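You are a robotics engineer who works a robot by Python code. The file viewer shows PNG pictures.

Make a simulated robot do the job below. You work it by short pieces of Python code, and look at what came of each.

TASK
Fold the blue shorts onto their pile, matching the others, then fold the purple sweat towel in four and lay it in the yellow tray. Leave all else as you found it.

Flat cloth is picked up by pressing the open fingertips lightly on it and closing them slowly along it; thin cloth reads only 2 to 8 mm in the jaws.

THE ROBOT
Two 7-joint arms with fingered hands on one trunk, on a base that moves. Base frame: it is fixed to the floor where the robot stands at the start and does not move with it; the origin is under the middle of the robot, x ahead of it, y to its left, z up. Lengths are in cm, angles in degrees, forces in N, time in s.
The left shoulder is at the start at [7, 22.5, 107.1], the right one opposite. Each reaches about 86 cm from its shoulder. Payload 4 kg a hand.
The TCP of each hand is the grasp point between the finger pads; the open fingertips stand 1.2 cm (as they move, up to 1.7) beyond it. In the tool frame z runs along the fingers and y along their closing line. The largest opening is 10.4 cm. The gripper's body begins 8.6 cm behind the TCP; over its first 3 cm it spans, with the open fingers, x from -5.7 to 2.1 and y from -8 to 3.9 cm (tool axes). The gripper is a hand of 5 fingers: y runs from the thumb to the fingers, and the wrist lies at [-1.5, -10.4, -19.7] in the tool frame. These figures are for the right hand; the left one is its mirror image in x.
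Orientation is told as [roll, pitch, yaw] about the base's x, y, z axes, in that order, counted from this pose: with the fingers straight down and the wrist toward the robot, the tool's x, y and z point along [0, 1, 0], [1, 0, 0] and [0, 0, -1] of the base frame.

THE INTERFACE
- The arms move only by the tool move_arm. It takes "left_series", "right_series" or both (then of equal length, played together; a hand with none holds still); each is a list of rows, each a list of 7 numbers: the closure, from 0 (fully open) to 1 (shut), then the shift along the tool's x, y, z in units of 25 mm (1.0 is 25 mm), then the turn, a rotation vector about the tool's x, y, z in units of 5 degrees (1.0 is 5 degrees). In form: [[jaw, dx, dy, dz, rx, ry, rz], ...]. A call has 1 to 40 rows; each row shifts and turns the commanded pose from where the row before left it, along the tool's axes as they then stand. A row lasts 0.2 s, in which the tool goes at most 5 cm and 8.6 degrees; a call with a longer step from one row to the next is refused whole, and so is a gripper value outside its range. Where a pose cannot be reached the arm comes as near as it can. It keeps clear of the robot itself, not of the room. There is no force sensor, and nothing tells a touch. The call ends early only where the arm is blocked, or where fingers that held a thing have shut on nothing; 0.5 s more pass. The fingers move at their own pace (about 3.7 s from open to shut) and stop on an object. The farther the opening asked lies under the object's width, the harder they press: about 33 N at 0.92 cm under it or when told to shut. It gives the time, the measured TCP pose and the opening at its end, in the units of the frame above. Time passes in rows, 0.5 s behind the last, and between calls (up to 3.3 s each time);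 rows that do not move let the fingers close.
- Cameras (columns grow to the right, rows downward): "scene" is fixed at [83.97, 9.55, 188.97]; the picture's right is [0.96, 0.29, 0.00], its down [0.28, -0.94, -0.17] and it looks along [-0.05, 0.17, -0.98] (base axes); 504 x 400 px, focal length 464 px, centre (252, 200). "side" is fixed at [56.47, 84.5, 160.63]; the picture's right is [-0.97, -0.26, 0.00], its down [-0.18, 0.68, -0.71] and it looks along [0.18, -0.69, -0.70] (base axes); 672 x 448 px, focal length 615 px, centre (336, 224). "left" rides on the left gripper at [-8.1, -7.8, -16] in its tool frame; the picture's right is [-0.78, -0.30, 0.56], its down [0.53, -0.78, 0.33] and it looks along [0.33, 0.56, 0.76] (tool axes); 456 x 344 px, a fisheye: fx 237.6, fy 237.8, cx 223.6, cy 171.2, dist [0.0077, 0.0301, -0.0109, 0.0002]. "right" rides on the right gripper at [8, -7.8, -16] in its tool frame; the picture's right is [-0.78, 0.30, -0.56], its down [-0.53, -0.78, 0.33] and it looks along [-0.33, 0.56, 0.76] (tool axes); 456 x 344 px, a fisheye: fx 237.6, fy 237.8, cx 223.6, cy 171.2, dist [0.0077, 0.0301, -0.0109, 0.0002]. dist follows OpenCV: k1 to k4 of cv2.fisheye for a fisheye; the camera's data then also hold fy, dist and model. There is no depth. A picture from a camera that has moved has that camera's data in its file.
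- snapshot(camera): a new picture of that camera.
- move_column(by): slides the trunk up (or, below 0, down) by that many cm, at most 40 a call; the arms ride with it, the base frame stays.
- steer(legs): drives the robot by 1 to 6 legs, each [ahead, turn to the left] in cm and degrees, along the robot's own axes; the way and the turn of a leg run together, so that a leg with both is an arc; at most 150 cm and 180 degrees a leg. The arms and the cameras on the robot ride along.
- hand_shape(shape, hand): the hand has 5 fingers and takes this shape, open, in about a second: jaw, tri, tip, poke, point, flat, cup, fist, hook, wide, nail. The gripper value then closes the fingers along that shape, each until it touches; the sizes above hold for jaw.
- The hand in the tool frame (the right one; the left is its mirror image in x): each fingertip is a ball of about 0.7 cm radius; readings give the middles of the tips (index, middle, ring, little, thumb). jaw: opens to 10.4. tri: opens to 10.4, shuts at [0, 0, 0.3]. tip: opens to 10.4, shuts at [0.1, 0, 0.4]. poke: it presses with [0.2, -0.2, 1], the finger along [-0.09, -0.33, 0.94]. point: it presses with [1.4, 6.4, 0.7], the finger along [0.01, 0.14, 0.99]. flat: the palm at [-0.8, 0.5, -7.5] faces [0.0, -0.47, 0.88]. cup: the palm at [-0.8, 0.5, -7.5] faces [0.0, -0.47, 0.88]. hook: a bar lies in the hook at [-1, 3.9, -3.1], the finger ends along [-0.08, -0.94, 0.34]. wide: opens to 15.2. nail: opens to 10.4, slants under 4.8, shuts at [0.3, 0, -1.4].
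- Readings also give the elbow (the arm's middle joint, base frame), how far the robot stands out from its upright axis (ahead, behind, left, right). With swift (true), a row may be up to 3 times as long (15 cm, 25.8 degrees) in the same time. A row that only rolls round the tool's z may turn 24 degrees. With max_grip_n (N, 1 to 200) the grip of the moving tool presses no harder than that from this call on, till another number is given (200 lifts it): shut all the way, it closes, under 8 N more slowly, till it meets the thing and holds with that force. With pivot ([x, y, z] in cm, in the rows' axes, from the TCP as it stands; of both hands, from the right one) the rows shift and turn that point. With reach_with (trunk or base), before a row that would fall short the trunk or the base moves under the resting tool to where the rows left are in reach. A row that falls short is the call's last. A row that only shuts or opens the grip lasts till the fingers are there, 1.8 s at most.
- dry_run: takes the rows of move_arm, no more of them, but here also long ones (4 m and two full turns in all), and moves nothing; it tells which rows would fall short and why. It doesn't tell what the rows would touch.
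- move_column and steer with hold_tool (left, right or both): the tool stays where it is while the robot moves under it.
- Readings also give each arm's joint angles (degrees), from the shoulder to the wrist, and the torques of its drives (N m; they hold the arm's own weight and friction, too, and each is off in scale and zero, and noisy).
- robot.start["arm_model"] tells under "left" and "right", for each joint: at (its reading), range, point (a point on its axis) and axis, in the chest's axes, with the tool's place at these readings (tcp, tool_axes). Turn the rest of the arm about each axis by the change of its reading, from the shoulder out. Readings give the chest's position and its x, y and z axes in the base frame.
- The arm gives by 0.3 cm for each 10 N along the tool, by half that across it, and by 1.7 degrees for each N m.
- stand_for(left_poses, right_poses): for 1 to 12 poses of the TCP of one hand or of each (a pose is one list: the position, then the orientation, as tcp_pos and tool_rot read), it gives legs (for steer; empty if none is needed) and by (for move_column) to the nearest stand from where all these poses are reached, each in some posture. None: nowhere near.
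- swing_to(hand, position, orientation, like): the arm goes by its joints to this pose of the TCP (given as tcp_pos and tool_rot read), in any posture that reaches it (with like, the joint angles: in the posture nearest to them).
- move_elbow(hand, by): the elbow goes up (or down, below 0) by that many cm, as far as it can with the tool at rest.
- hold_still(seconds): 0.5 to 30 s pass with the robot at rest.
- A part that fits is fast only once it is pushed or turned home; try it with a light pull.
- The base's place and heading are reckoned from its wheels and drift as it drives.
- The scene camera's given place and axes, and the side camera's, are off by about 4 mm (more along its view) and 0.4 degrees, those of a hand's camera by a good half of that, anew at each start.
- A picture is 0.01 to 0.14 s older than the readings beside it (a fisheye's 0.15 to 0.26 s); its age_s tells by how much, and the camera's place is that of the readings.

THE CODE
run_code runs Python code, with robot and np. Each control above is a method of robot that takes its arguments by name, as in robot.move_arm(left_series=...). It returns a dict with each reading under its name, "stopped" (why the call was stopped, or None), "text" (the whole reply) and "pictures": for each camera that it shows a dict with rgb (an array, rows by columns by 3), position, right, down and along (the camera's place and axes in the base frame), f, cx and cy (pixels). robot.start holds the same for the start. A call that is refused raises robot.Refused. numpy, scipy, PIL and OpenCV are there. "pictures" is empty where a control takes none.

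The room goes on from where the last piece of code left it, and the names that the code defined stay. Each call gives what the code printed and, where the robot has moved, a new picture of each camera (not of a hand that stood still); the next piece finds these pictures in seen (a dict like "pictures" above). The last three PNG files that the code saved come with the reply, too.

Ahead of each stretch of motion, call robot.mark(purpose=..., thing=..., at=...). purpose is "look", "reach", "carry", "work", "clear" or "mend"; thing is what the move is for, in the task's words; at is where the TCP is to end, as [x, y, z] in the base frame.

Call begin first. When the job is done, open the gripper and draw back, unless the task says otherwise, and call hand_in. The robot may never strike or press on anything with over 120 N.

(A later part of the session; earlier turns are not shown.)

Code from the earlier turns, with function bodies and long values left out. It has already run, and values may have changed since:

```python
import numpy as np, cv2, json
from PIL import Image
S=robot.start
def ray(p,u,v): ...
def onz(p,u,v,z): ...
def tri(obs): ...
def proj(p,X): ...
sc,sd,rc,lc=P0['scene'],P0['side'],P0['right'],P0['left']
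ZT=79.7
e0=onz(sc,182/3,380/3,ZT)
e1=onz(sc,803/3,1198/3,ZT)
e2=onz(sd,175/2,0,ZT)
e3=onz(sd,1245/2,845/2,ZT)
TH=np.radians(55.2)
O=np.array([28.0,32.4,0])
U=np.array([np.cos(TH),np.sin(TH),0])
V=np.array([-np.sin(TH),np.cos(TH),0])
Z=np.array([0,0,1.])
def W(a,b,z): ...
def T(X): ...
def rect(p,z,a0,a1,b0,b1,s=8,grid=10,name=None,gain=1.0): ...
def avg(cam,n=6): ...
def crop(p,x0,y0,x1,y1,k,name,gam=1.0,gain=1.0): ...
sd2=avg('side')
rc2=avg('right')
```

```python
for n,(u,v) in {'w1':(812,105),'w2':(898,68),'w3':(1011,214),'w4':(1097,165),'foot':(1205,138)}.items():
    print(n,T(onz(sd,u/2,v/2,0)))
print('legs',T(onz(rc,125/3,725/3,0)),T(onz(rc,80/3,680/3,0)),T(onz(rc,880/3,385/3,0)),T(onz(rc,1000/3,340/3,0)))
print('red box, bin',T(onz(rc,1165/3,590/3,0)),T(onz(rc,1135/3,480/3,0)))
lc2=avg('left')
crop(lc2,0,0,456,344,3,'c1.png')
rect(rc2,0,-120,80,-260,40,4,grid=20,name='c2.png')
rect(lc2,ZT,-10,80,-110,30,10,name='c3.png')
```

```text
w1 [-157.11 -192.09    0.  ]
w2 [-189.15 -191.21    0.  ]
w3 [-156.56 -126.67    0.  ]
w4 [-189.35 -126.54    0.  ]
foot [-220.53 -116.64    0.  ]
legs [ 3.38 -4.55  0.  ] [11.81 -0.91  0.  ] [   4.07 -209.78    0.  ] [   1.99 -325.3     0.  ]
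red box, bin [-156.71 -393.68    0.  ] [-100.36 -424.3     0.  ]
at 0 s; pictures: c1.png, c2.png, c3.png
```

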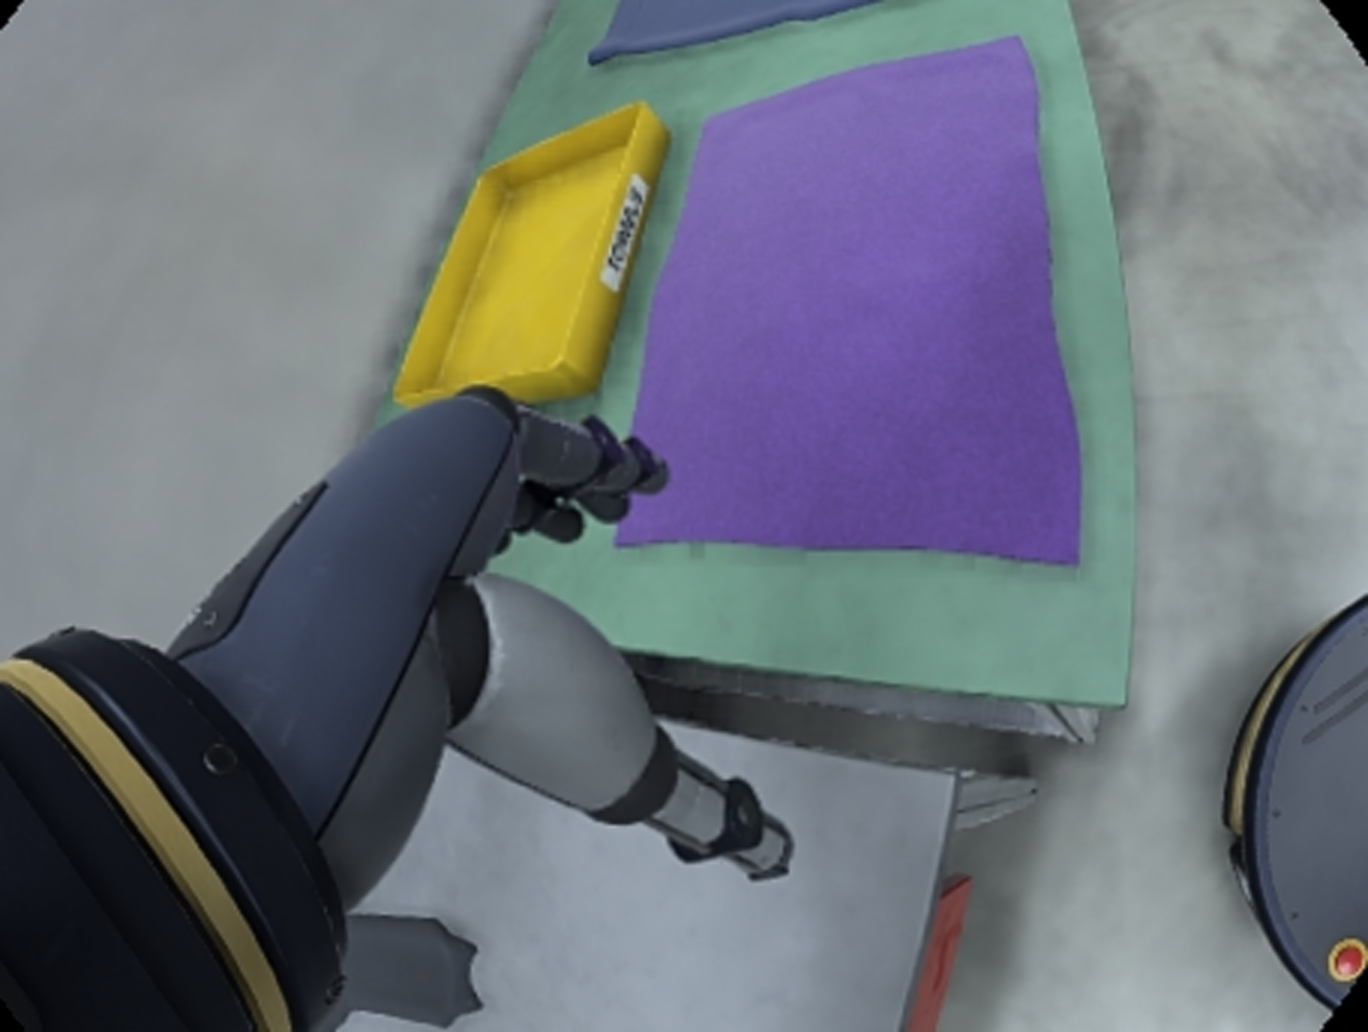

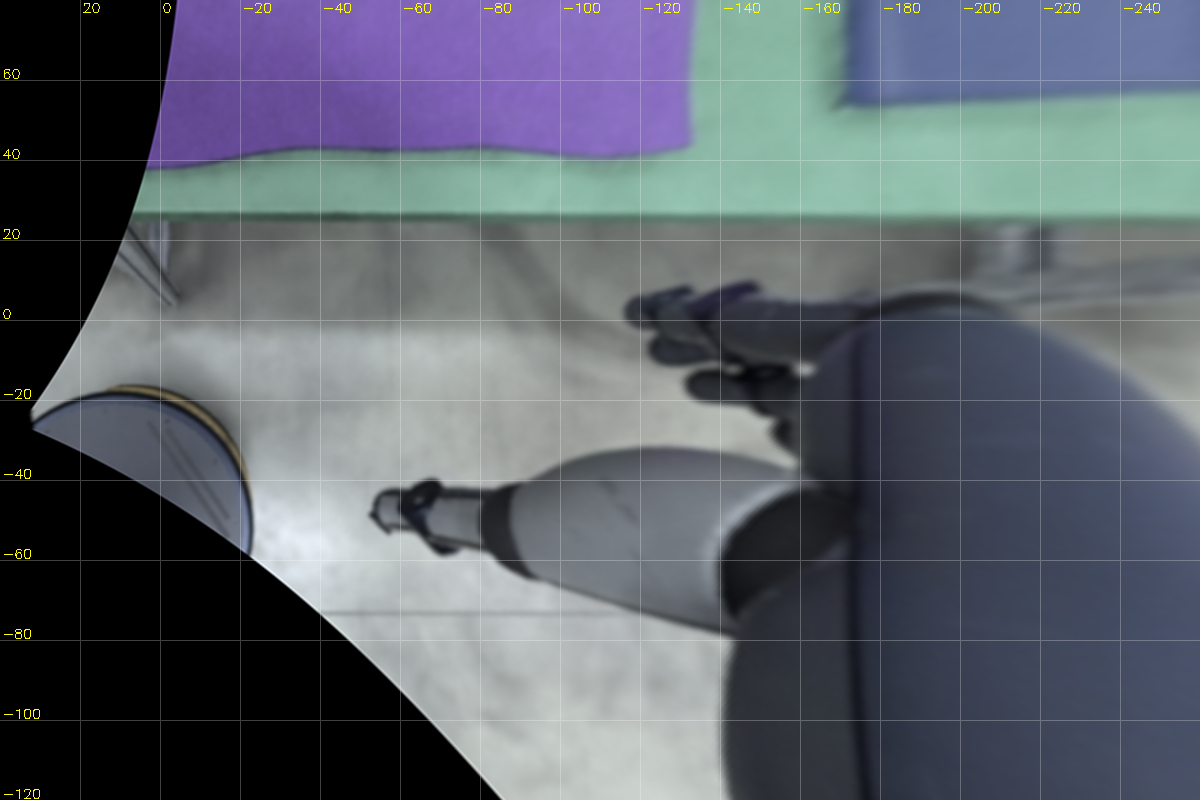

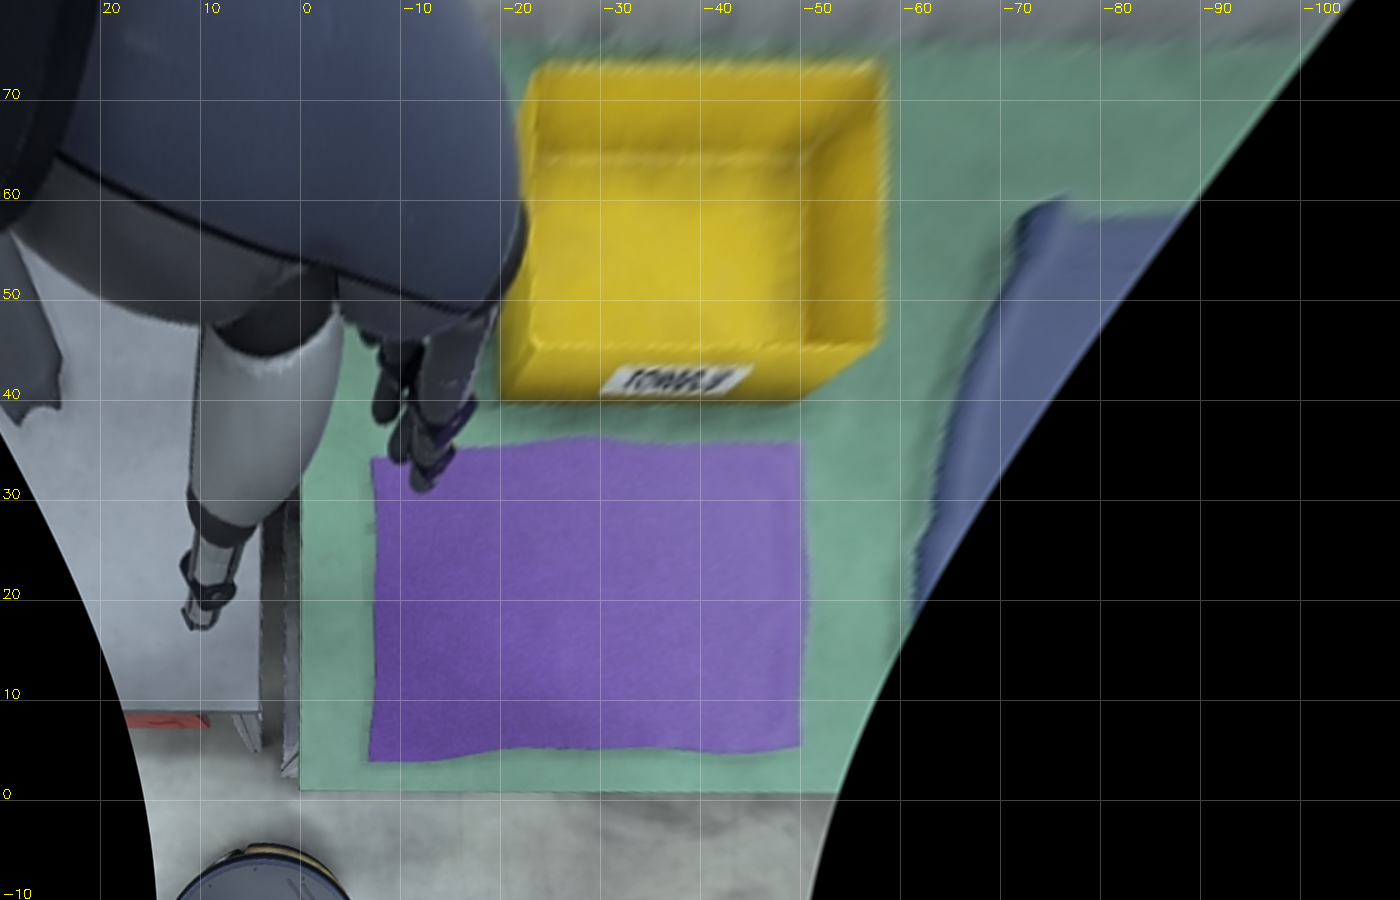

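```python
from scipy.spatial.transform import Rotation as Rot
from scipy.optimize import least_squares
from scipy.spatial import cKDTree
from scipy import ndimage as ndi
sc2=avg('scene')
def rays(p,uv):
    uv=np.asarray(uv,float).reshape(-1,2)   # uv in index coords (pixel centre = integer)
    if p.get('model')=='fisheye':
        K=np.array([[p['f'],0,p['cx']],[0,p['fy'],p['cy']],[0,0,1.]])
        n=cv2.fisheye.undistortPoints(uv[None]+FO,K,np.array(p['dist'],float))[0]
    else: n=(uv+.5-[p['cx'],p['cy']])/p['f']
    d=n[:,:1]*p['right']+n[:,1:]*p['down']+p['along']
    return d/np.linalg.norm(d,axis=1,keepdims=True)
FO=0.0
def back(p,uv,z):
    d=rays(p,uv);o=np.array(p['position']);return o+d*((z-o[2])/d[:,2])[:,None]
def contour(p,kind,k=4):
    im=cv2.resize(p['rgb'],None,fx=k,fy=k,interpolation=cv2.INTER_CUBIC).astype(float)
    r,g,b=im[...,0],im[...,1],im[...,2]
    if kind=='towel': m=((r+b)/2-g>8)&(b>g+8)&(r>g-3); seed=((r+b)/2-g>35)
    cs=None
    lab,n=ndi.label(m)
    i=np.argmax(np.bincount(lab[seed&m]))
    m=ndi.binary_fill_holes(lab==i)
    c=max(cv2.findContours(m.astype(np.uint8),cv2.RETR_EXTERNAL,cv2.CHAIN_APPROX_NONE)[0],key=len)[:,0].astype(float)
    c=(c+.5)/k-.5
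    H,Wd=p['rgb'].shape[:2]
    return c[(c[:,0]>2)&(c[:,1]>2)&(c[:,0]<Wd-3)&(c[:,1]<H-3)]
cams={'scene':sc2,'side':sd2,'left':lc2,'right':rc2}
cons={k:contour(p,'towel') for k,p in cams.items()}
import matplotlib; matplotlib.use('Agg'); import matplotlib.pyplot as plt
fig,ax=plt.subplots(2,2,figsize=(16,12))
for a,z in zip(ax.flat,[79.7,80.3,80.8,81.3]):
    for k,p in cams.items():
        X=back(p,cons[k],z)-O; a.plot(-(X@V),X@U,'.',ms=1,label=k)
    a.set_title(str(z));a.axis('equal');a.grid();a.legend()
plt.tight_layout();plt.savefig('c1.png',dpi=90)
```

```text
Traceback (most recent call last):
  File "code7", line 32, in <module>
    import matplotlib; matplotlib.use('Agg'); import matplotlib.pyplot as plt
    ^^^^^^^^^^^^^^^^^
ModuleNotFoundError: No module named 'matplotlib'
at 0 s; pictures: none, as the robot has not moved
```

```python
def plot(sets,a0,a1,b0,b1,s=14,name=None):
    im=np.full((int((a1-a0)*s),int((b1-b0)*s),3),255,np.uint8)
    cols=[(255,0,0),(0,160,0),(0,0,255),(200,0,200),(0,0,0),(0,180,180)]
    for a in range(int(a0),int(a1)):
        if a%5==0: y=int((a1-a)*s);cv2.line(im,(0,y),(im.shape[1],y),(220,220,220));cv2.putText(im,str(a),(2,y),0,.4,(0,0,0))
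    for b in range(int(b0),int(b1)):
        if b%5==0: x=int((b1-b)*s);cv2.line(im,(x,0),(x,im.shape[0]),(220,220,220));cv2.putText(im,str(b),(x,10),0,.4,(0,0,0))
    for c,X in zip(cols,sets):
        for a,b in X[:,:2]: cv2.circle(im,(int((b1-b)*s),int((a1-a)*s)),1,c,-1)
    if name: Image.fromarray(im).save(name)
    return im
def TT(X): X=np.asarray(X)-O; return np.stack([X@U,X@V,X[...,2]],-1)
def adj(p,x):
    q=dict(p);R=Rot.from_rotvec(np.radians(x[3:6])).as_matrix()
    q['position']=np.array(p['position'])+x[:3]
    for k in['right','down','along']:q[k]=R@np.array(p[k])
    return q
names=['scene','side','left','right']
sub={k:cons[k][::12] for k in names}
def res(x):
    z=x[0];cs={k:adj(cams[k],x[1+6*i:7+6*i]) for i,k in enumerate(names)}
    ref=back(cs['scene'],cons['scene'],z)[:,:2];refs=ndi.gaussian_filter1d(ref,4,axis=0,mode='wrap')
    tg=np.gradient(ndi.gaussian_filter1d(ref,12,axis=0,mode='wrap'),axis=0);nr=np.c_[tg[:,1],-tg[:,0]];nr/=np.linalg.norm(nr,axis=1,keepdims=True)
    t=cKDTree(refs);r=[]
    for j,k in enumerate(names[1:]):
        X=back(cs[k],sub[k],z)[:,:2];d,i=t.query(X)
        e=((X-refs[i])*nr[i]).sum(1)+x[25+j]
        r.append(np.tanh(e/.5)*.5/.25)
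    for i,k in enumerate(names):
        f=1 if i<2 else .6
        r.append(x[1+6*i:4+6*i]/(.3*f));r.append(x[4+6*i:7+6*i]/(.27*f))
    r.append(x[25:]/.1)
    return np.concatenate(r)
for FO in [0.0,0.5]:
    x0=np.zeros(28);x0[0]=80.5
    s=least_squares(res,x0,diff_step=None,x_scale=.3);print(FO,s.cost,s.x[0]);print(s.x[1:25].reshape(4,6),s.x[25:])
    cov=np.linalg.inv(s.jac.T@s.jac);print('sd z',np.sqrt(cov[0,0]))
plot([TT(back(adj(cams[k],s.x[1+6*i:7+6*i]),cons[k],s.x[0])) for i,k in enumerate(names)],-2,40,-55,0,20,'c1.png')
```

```text
0.0 54.646788343589876 80.45000369562854
[[ 0.2   0.2   0.11  0.24 -0.11 -0.19]
 [ 0.05 -0.18 -0.13  0.02 -0.09 -0.03]
 [-0.08 -0.06 -0.05 -0.07  0.09  0.03]
 [-0.01  0.05  0.05  0.   -0.11 -0.  ]] [-0.08  0.06  0.02]
sd z 0.24032713949209575
0.5 54.37583697502014 80.34403732840093
[[ 0.21  0.16  0.12  0.22 -0.12 -0.21]
 [ 0.06 -0.18 -0.14  0.02 -0.1  -0.04]
 [-0.06 -0.07 -0.03 -0.08  0.01  0.02]
 [-0.04  0.08  0.04  0.04 -0.1   0.04]] [-0.08  0.05  0.03]
sd z 0.24066735601015646
at 0 s; pictures: c1.png
```

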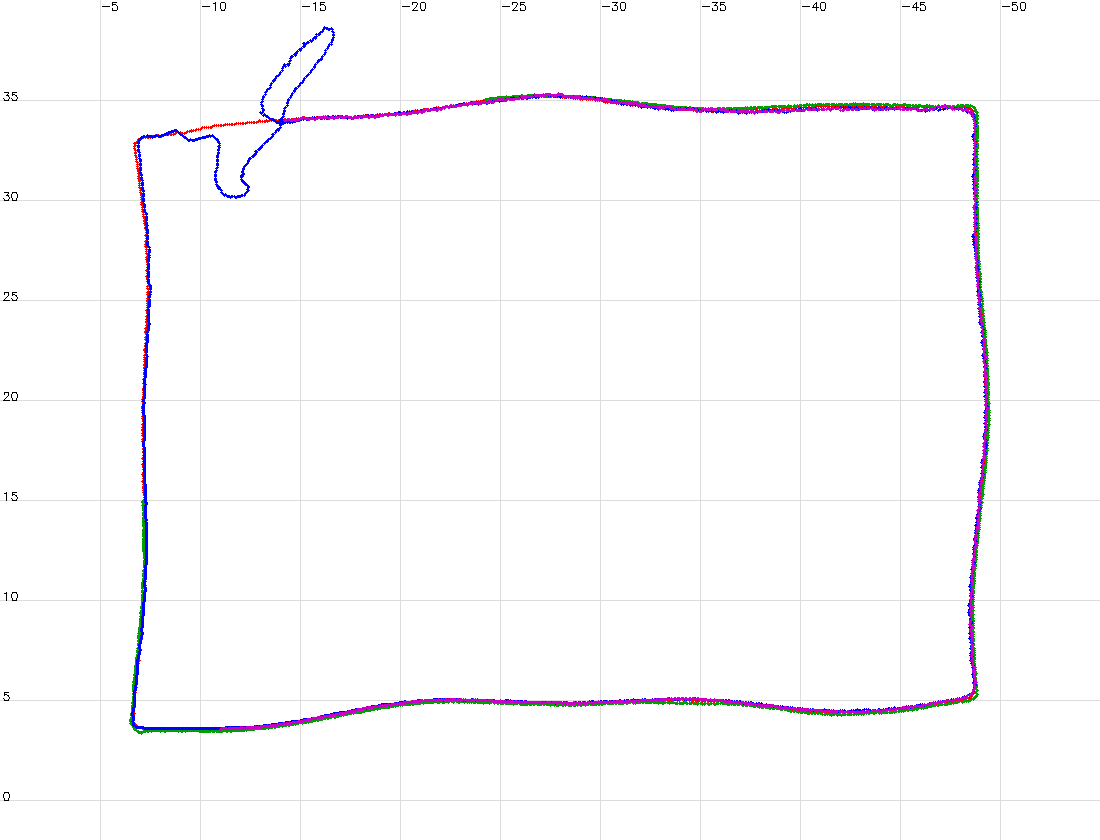

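```python
FO=0.0
ADJ={'scene':np.array([.2,.18,.11,.23,-.11,-.2]),'side':np.array([.05,-.18,-.13,.02,-.1,-.03])}
def fix(p,k): return adj(p,ADJ[k]) if k in ADJ else p
ZT=80.15
scA,sdA=fix(sc2,'scene'),fix(sd2,'side')
i1=rect(scA,80.5,-5,65,-130,-50,12,grid=5,gain=1.4);i2=rect(sdA,80.5,-5,65,-130,-50,12,grid=5,gain=1.3)
Image.fromarray(i1).save('c1.png');Image.fromarray(i2).save('c2.png')
AM=S['arm_model']
def fk(h,q):
    m=AM[h];R=np.eye(3);t=np.zeros(3);pts=[];axs=[]
    for i in range(7):
        p=R@np.array(m['point'][i])+t;a=R@np.array(m['axis'][i]);a/=np.linalg.norm(a)
        pts.append(p);axs.append(a)
        Ri=Rot.from_rotvec(a*np.radians(q[i]-m['at'][i])).as_matrix()
        R=Ri@R;t=Ri@(t-p)+p
    return R@np.array(m['tcp'])+t,R@np.array(m['tool_axes']).T,np.array(pts),np.array(axs)
def ik(h,p,Rt,q0,it=60):
    q=np.array(q0,float);rg=np.array(AM[h]['range']);mid=rg.mean(1);sp=(rg[:,1]-rg[:,0])/2
    for k in range(it):
        P,R,pts,axs=fk(h,q)
        e=np.r_[p-P,Rot.from_matrix(Rt@R.T).as_rotvec()*20]
        J=np.vstack([np.cross(axs,P-pts).T,axs.T*20])
        Ji=J.T@np.linalg.inv(J@J.T+1.0*np.eye(6))
        g=-((q-mid)/sp)**5*.15
        dq=Ji@e+(np.eye(7)-Ji@J)@g*(k<it-8)
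        dq*=min(1,.3/np.abs(dq).max())
        q=np.clip(q+np.degrees(dq),rg[:,0]+1,rg[:,1]-1)
    P,R,pts,axs=fk(h,q)
    return q,np.linalg.norm(p-P),np.degrees(np.linalg.norm(Rot.from_matrix(Rt@R.T).as_rotvec())),pts
R0=np.array([[0,1,0],[1,0,0],[0,0,-1.]]).T
def Rrpy(r): return Rot.from_euler('xyz',r,degrees=True).as_matrix()@R0
def rpy(R): return Rot.from_matrix(R@R0.T).as_euler('xyz',degrees=True)
def Rt(yaw,tilt=0,roll=0):
    # yaw in table frame (0: fingers toward the back of the table, +90: fingers toward the left); tilt>0: tool z leans toward the finger side (wrist low)
    return Rot.from_euler('z',yaw+55.2,degrees=True).as_matrix()@Rot.from_euler('y',-tilt,degrees=True).as_matrix()@Rot.from_euler('x',roll,degrees=True).as_matrix()@R0
def tochest(st,p,R):
    a,b,hd,zc=st;C=W(a,b,zc);Rc=Rot.from_euler('z',hd+55.2,degrees=True).as_matrix()
    return Rc.T@(p-C),Rc.T@R
QN={'left':[30,30,-20,90,0,0,0],'right':[30,30,-20,90,0,0,0]}
def reach(h,st,a,b,z,yaw,tilt=0,q0=None):
    p,R=tochest(st,W(a,b,z),Rt(yaw,tilt))
    best=None
    for q in ([q0] if q0 is not None else [AM[h]['at'],QN[h]]):
        r=ik(h,p,R,q)
        if best is None or r[1]+r[2]<best[1]+best[2]-.05:best=r
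    q,e,er,pts=best
    return q,round(e,1),round(er,1),round(np.linalg.norm(pts[5]-pts[1]),1),pts[3]+[0,0,st[3]]
print(Rt(-55.2),Rt(-55.2,20)[:,2])
print(reach('left',(-22,-90,0,107),54,-80,81,0))
print(reach('right',(-22,-90,0,107),54,-100,81,0))
```

```text
[[ 0.  1.  0.]
 [ 1.  0.  0.]
 [ 0.  0. -1.]] [ 0.34  0.   -0.94]
(array([ 71.98,   9.92, -59.68,  48.89,  38.26, -66.14,  35.21]), np.float64(0.0), np.float64(0.0), np.float64(59.9), array([38.5 , 26.47, 97.83]))
(array([  88.56,   12.59, -101.53,   48.85, -109.8 ,   51.91, -132.86]), np.float64(0.0), np.float64(0.0), np.float64(59.9), array([ 39.6 , -27.79, 105.78]))
at 0 s; pictures: c1.png, c2.png
```

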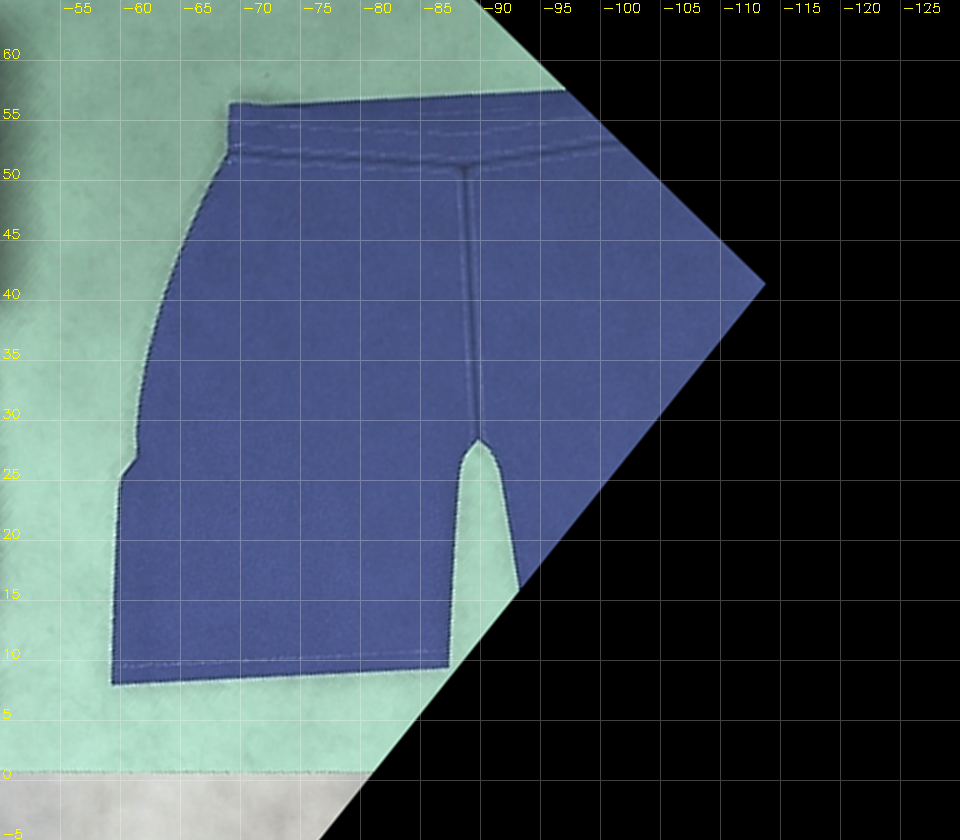

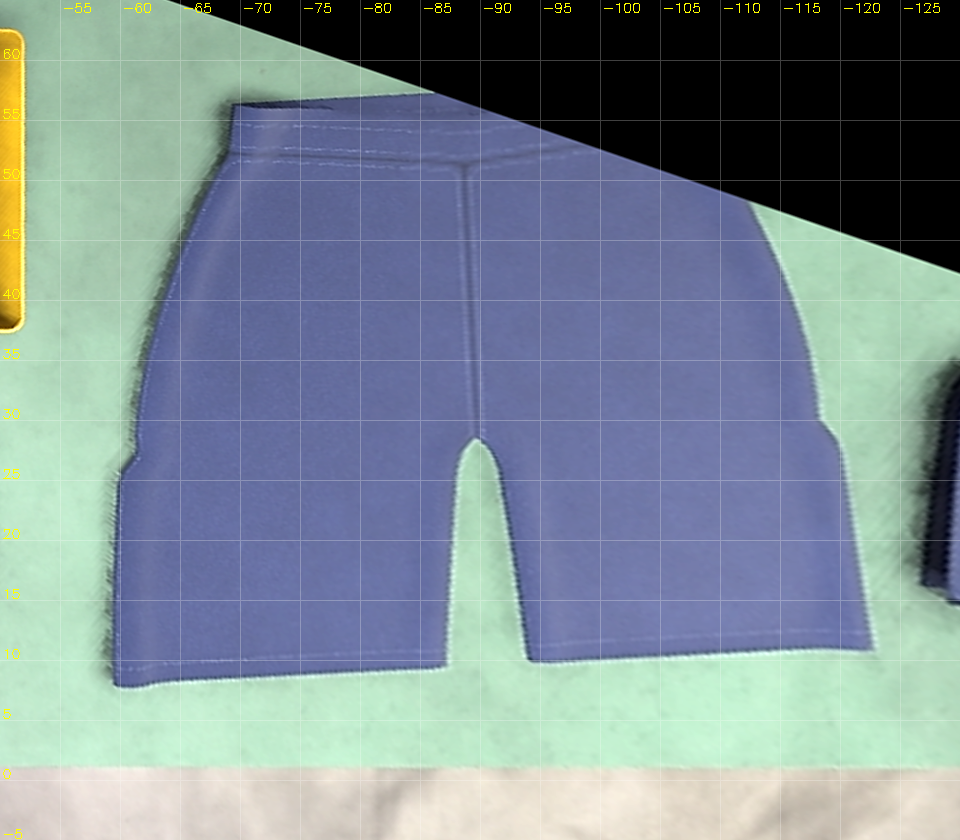

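```python
for b in [4.5,-20,-30,-45,-60,-80,-100]:
    print(b,[proj(sdA,W(-42,b,z)).round() for z in(30,80,107)],[proj(scA,W(-42,b,z)).round() for z in(30,80)])
crop(sd2,540,0,672,220,5,'c1.png',0.7,1.2)
crop(sc2,0,150,130,340,6,'c2.png',0.7,1.2)
r=robot.stand_for(left_poses=[list(W(54,-80,81))+[0,0,55.2]],right_poses=[list(W(54,-102,81))+[0,0,55.2]]);print(r)
```

```text
4.5 [array([673., 430.]), array([786., 287.]), array([886., 162.])] [array([  8., 240.]), array([-100.,  220.])]
-20 [array([579., 359.]), array([652., 212.]), array([712.,  89.])] [array([ 49., 297.]), array([-44., 302.])]
-30 [array([546., 333.]), array([605., 185.]), array([654.,  64.])] [array([ 66., 321.]), array([-21., 338.])]
-45 [array([499., 298.]), array([543., 150.]), array([577.,  32.])] [array([ 92., 357.]), array([ 16., 392.])]
-60 [array([457., 267.]), array([487., 119.]), array([511.,   4.])] [array([119., 395.]), array([ 54., 449.])]
-80 [array([407., 229.]), array([423.,  83.]), array([436., -28.])] [array([156., 447.]), array([108., 529.])]
-100 [array([362., 195.]), array([368.,  52.]), array([372., -55.])] [array([194., 501.]), array([165., 613.])]
{'stopped': None, 'text': 'legs: [[0.0, -9.5], [91.24, 0.0], [0.0, 39.5]]\nby: 0.0', 'legs': [[0.0, -9.5], [91.24, 0.0], [0.0, 39.5]], 'by': 0.0, 'pictures': {}}
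at 0 s; pictures: scene, side, c1.png, c2.png
```

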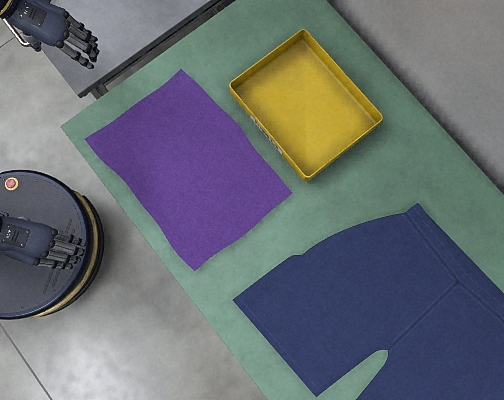

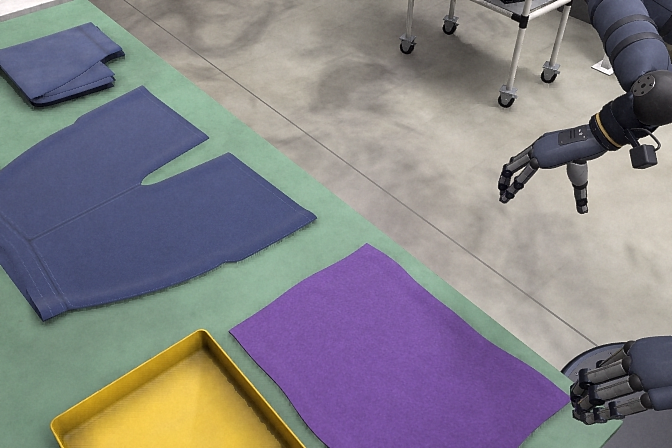

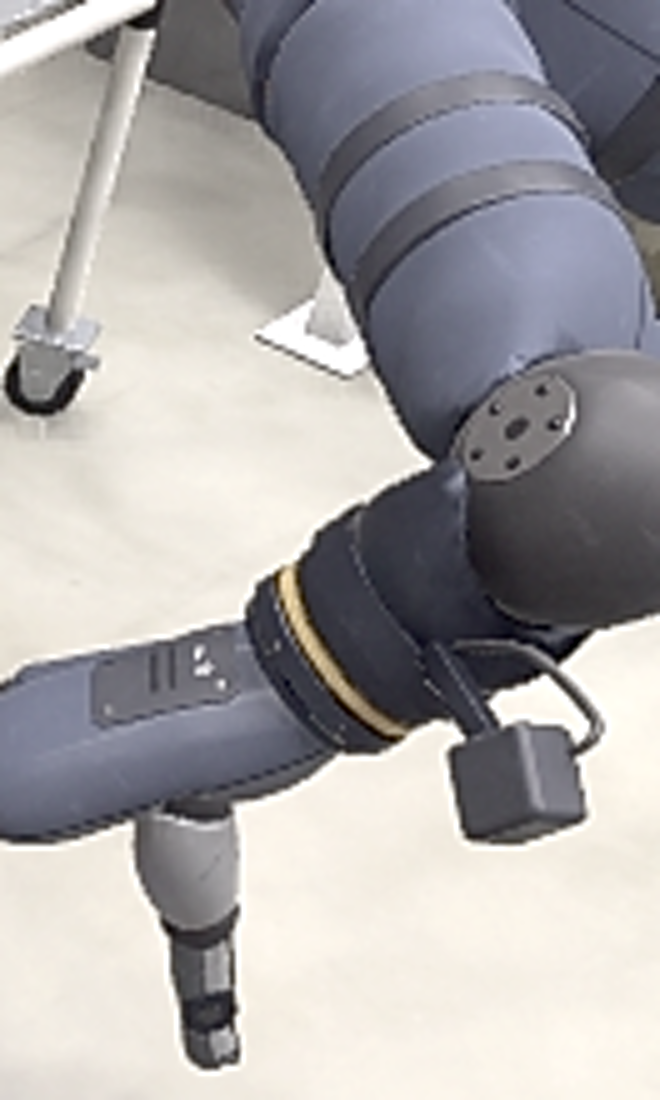

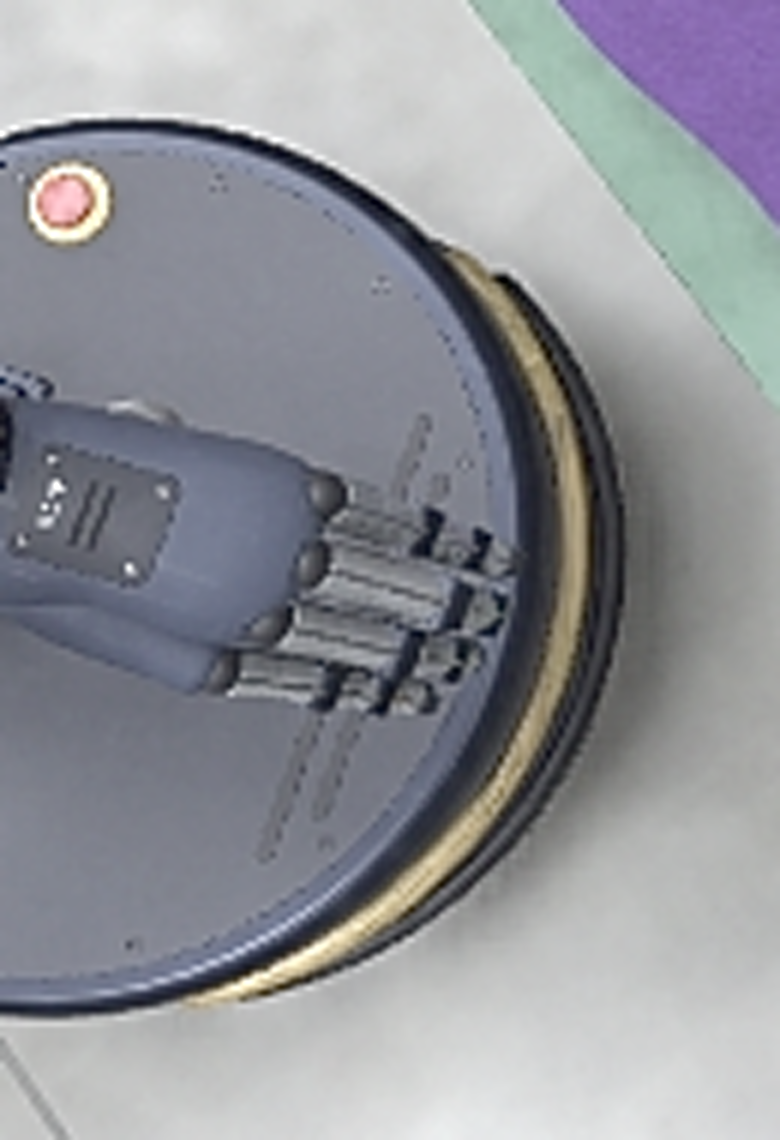

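```python
robot.mark(purpose='reach',thing='blue shorts',at=list(W(54,-108,82)))
r=robot.steer(legs=[[15,-32],[36,0]])
print(r['text'])
def show(r):
    for h in['left','right']:
        R=Rrpy(r[h+'_tool_rot']);e=rpy(R)
        print(h,'T',T(r[h+'_tcp_pos']),'rot',np.array(r[h+'_tool_rot']),'w',r[h+'_grip_width'],'q',np.array(r[h+'_joint angles']),'elb',T(r[h+'_elbow']),'tq',np.array(r[h+'_joint torques']))
    x,y,hd=r['robot x, y, heading'];print('base',T([x,y,0])[:2],round(hd-55.2,1),'chest',T(r['chest position']),'t',r['t'],'stopped',r['stopped'])
show(r)
sd3=fix(avg('side',3),'side')
crop(sd3,330,0,672,400,3,'c1.png',0.7,1.2)
```

```text
t: 4.0
left_tcp_pos: [96.27, -3.98, 100.14]
left_tool_rot: [0.0, -0.1, -31.8]
left_grip_width: 10.36
left_shape: jaw
left_fingertips: [[-0.63, 5.82, 0.32], [1.06, 5.87, 0.4], [2.78, 6.01, -0.01], [4.36, 5.69, -1.87], [0.0, -5.84, 0.25]]
left_joint angles: [62.7, 121.8, -45.7, 130.3, 103.6, -60.4, 17.5]
left_joint torques: [0.72, 4.63, 4.53, -1.96, -0.25, 0.63, -0.01]
left_elbow: [66.0, 24.0, 115.8]
right_tcp_pos: [85.41, -39.87, 95.61]
right_tool_rot: [0.0, -0.1, -31.8]
right_grip_width: 10.36
right_shape: jaw
right_fingertips: [[0.65, 5.78, 0.32], [-1.12, 5.81, 0.38], [-2.78, 5.9, -0.08], [-4.32, 5.7, -1.92], [0.03, -5.97, 0.24]]
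right_joint angles: [108.6, 7.5, -91.1, 111.7, -108.3, 93.4, -76.1]
right_joint torques: [15.79, 2.27, 9.42, -1.43, -0.64, 0.26, 0.16]
right_elbow: [64.2, -64.4, 117.6]
trunk travel left (down, up): [-56.6, 37.4]
robot x, y, heading: [44.9, -23.28, -31.6]
stands out: [51.0, 27.0, 58.0, 31.0]
chest position: [44.6, -23.1, 107.13]
chest axes: [[0.8501, -0.5266, 0.0015], [0.5266, 0.8501, -0.0002], [-0.0011, 0.001, 1.0]]
left T [  9.09 -76.82 100.14] rot [  0.   -0.1 -31.8] w 10.36 q [ 62.7 121.8 -45.7 130.3 103.6 -60.4  17.5] elb [ 14.79 -36.   115.8 ] tq [ 0.72  4.63  4.53 -1.96 -0.25  0.63 -0.01]
right T [-26.58 -88.39  95.61] rot [  0.   -0.1 -31.8] w 10.36 q [ 108.6    7.5  -91.1  111.7 -108.3   93.4  -76.1] elb [-58.83 -84.97 117.6 ] tq [15.79  2.27  9.42 -1.43 -0.64  0.26  0.16]
base [-36.08 -45.65] -86.8 chest [-36.1  -45.31 107.13] t 4.0 stopped None
at 4 s; pictures: scene, right, left, side, c1.png
```

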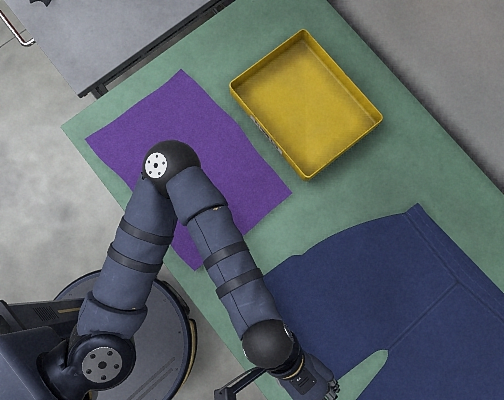

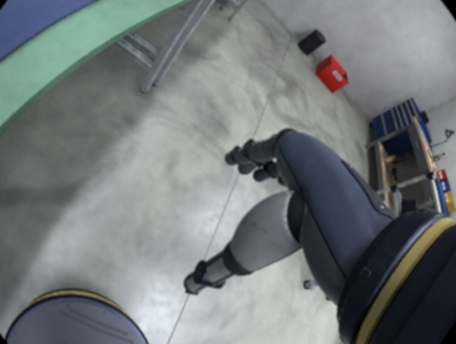

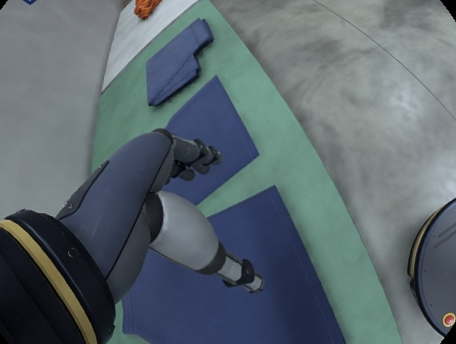

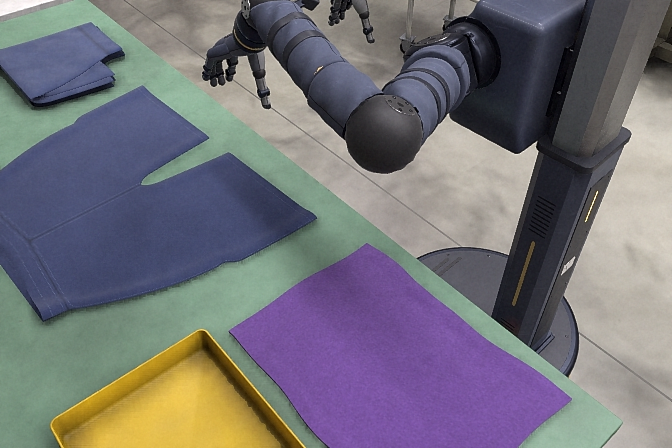

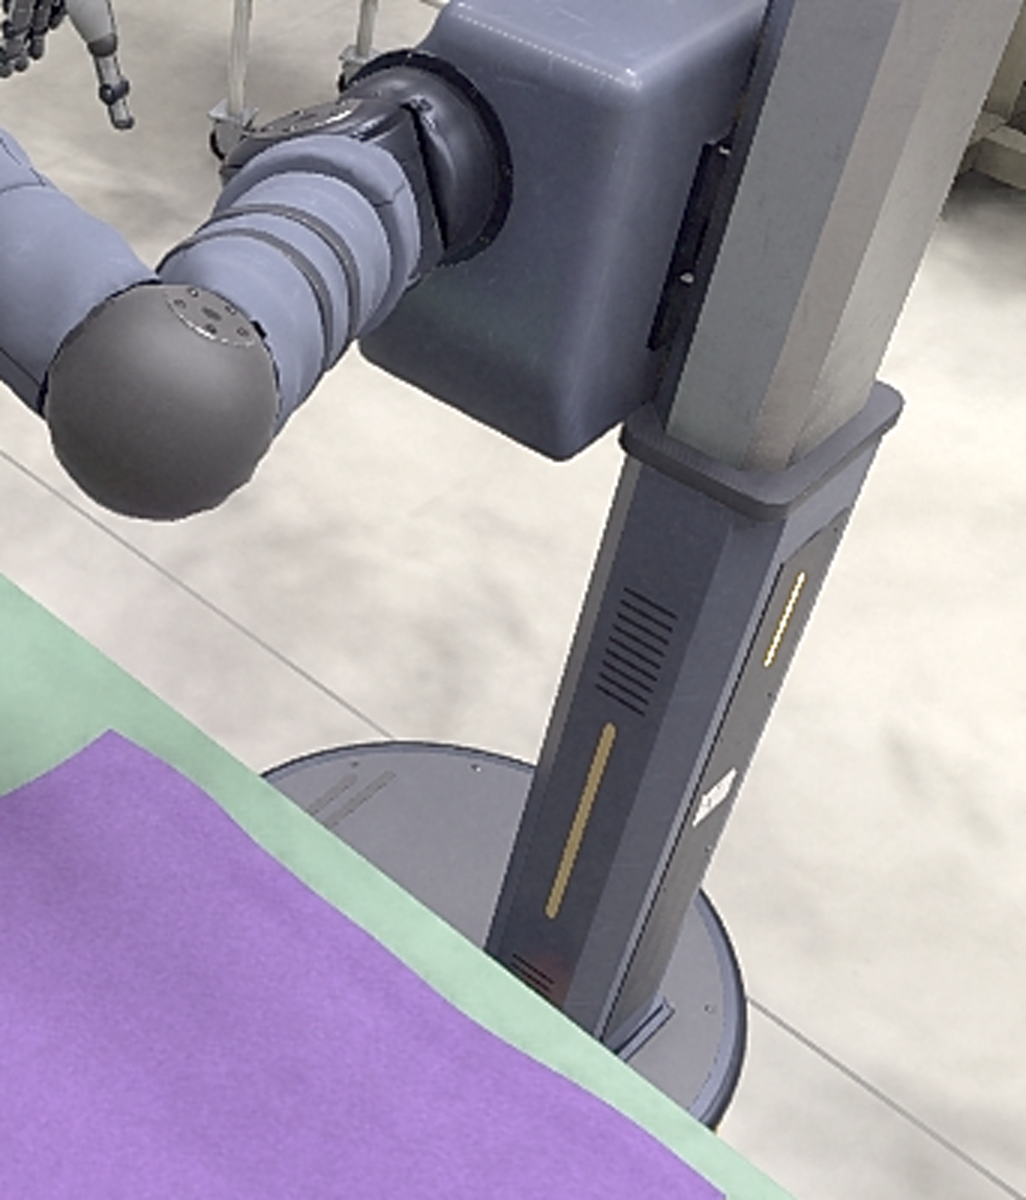

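```python
C=np.array(r['chest position']);CA=np.array(r['chest axes'])
def onchesty(p,u,v,y):
    o,d=ray(p,u,v);oc=CA@(o-C);dc=CA@d;return oc+dc*(y-oc[1])/dc[1]
for n,(u,v,y) in {'bb':(560,460,14.5),'bf':(360,355,14.5),'tb':(635,78,14.5),'tf':(450,0,14.5),'colf':(625,455,5),'colb':(740,520,6),'colbase':(487,945,5)}.items():
    print(n,onchesty(sd3,u/3+330,v/3,y))
lc3=avg('left')
crop(lc3,120,0,280,170,7,'c1.png',0.8,1.3)
rect(lc3,82,-2,45,-170,-120,24,grid=5,name='c2.png',gain=1.6)
rect(lc3,80.5,-5,65,-130,-50,12,grid=5,gain=1.4,name='c3.png')
```

```text
bb [ -5.17  14.5  -14.47]
bf [  9.98  14.5  -14.62]
tb [-3.91 14.5   9.25]
tf [ 7.75 14.5   9.47]
colf [ -4.72   5.   -19.41]
colb [-13.44   6.   -18.95]
colbase [ -5.02   5.   -70.53]
at 4 s; pictures: c1.png, c2.png, c3.png
```

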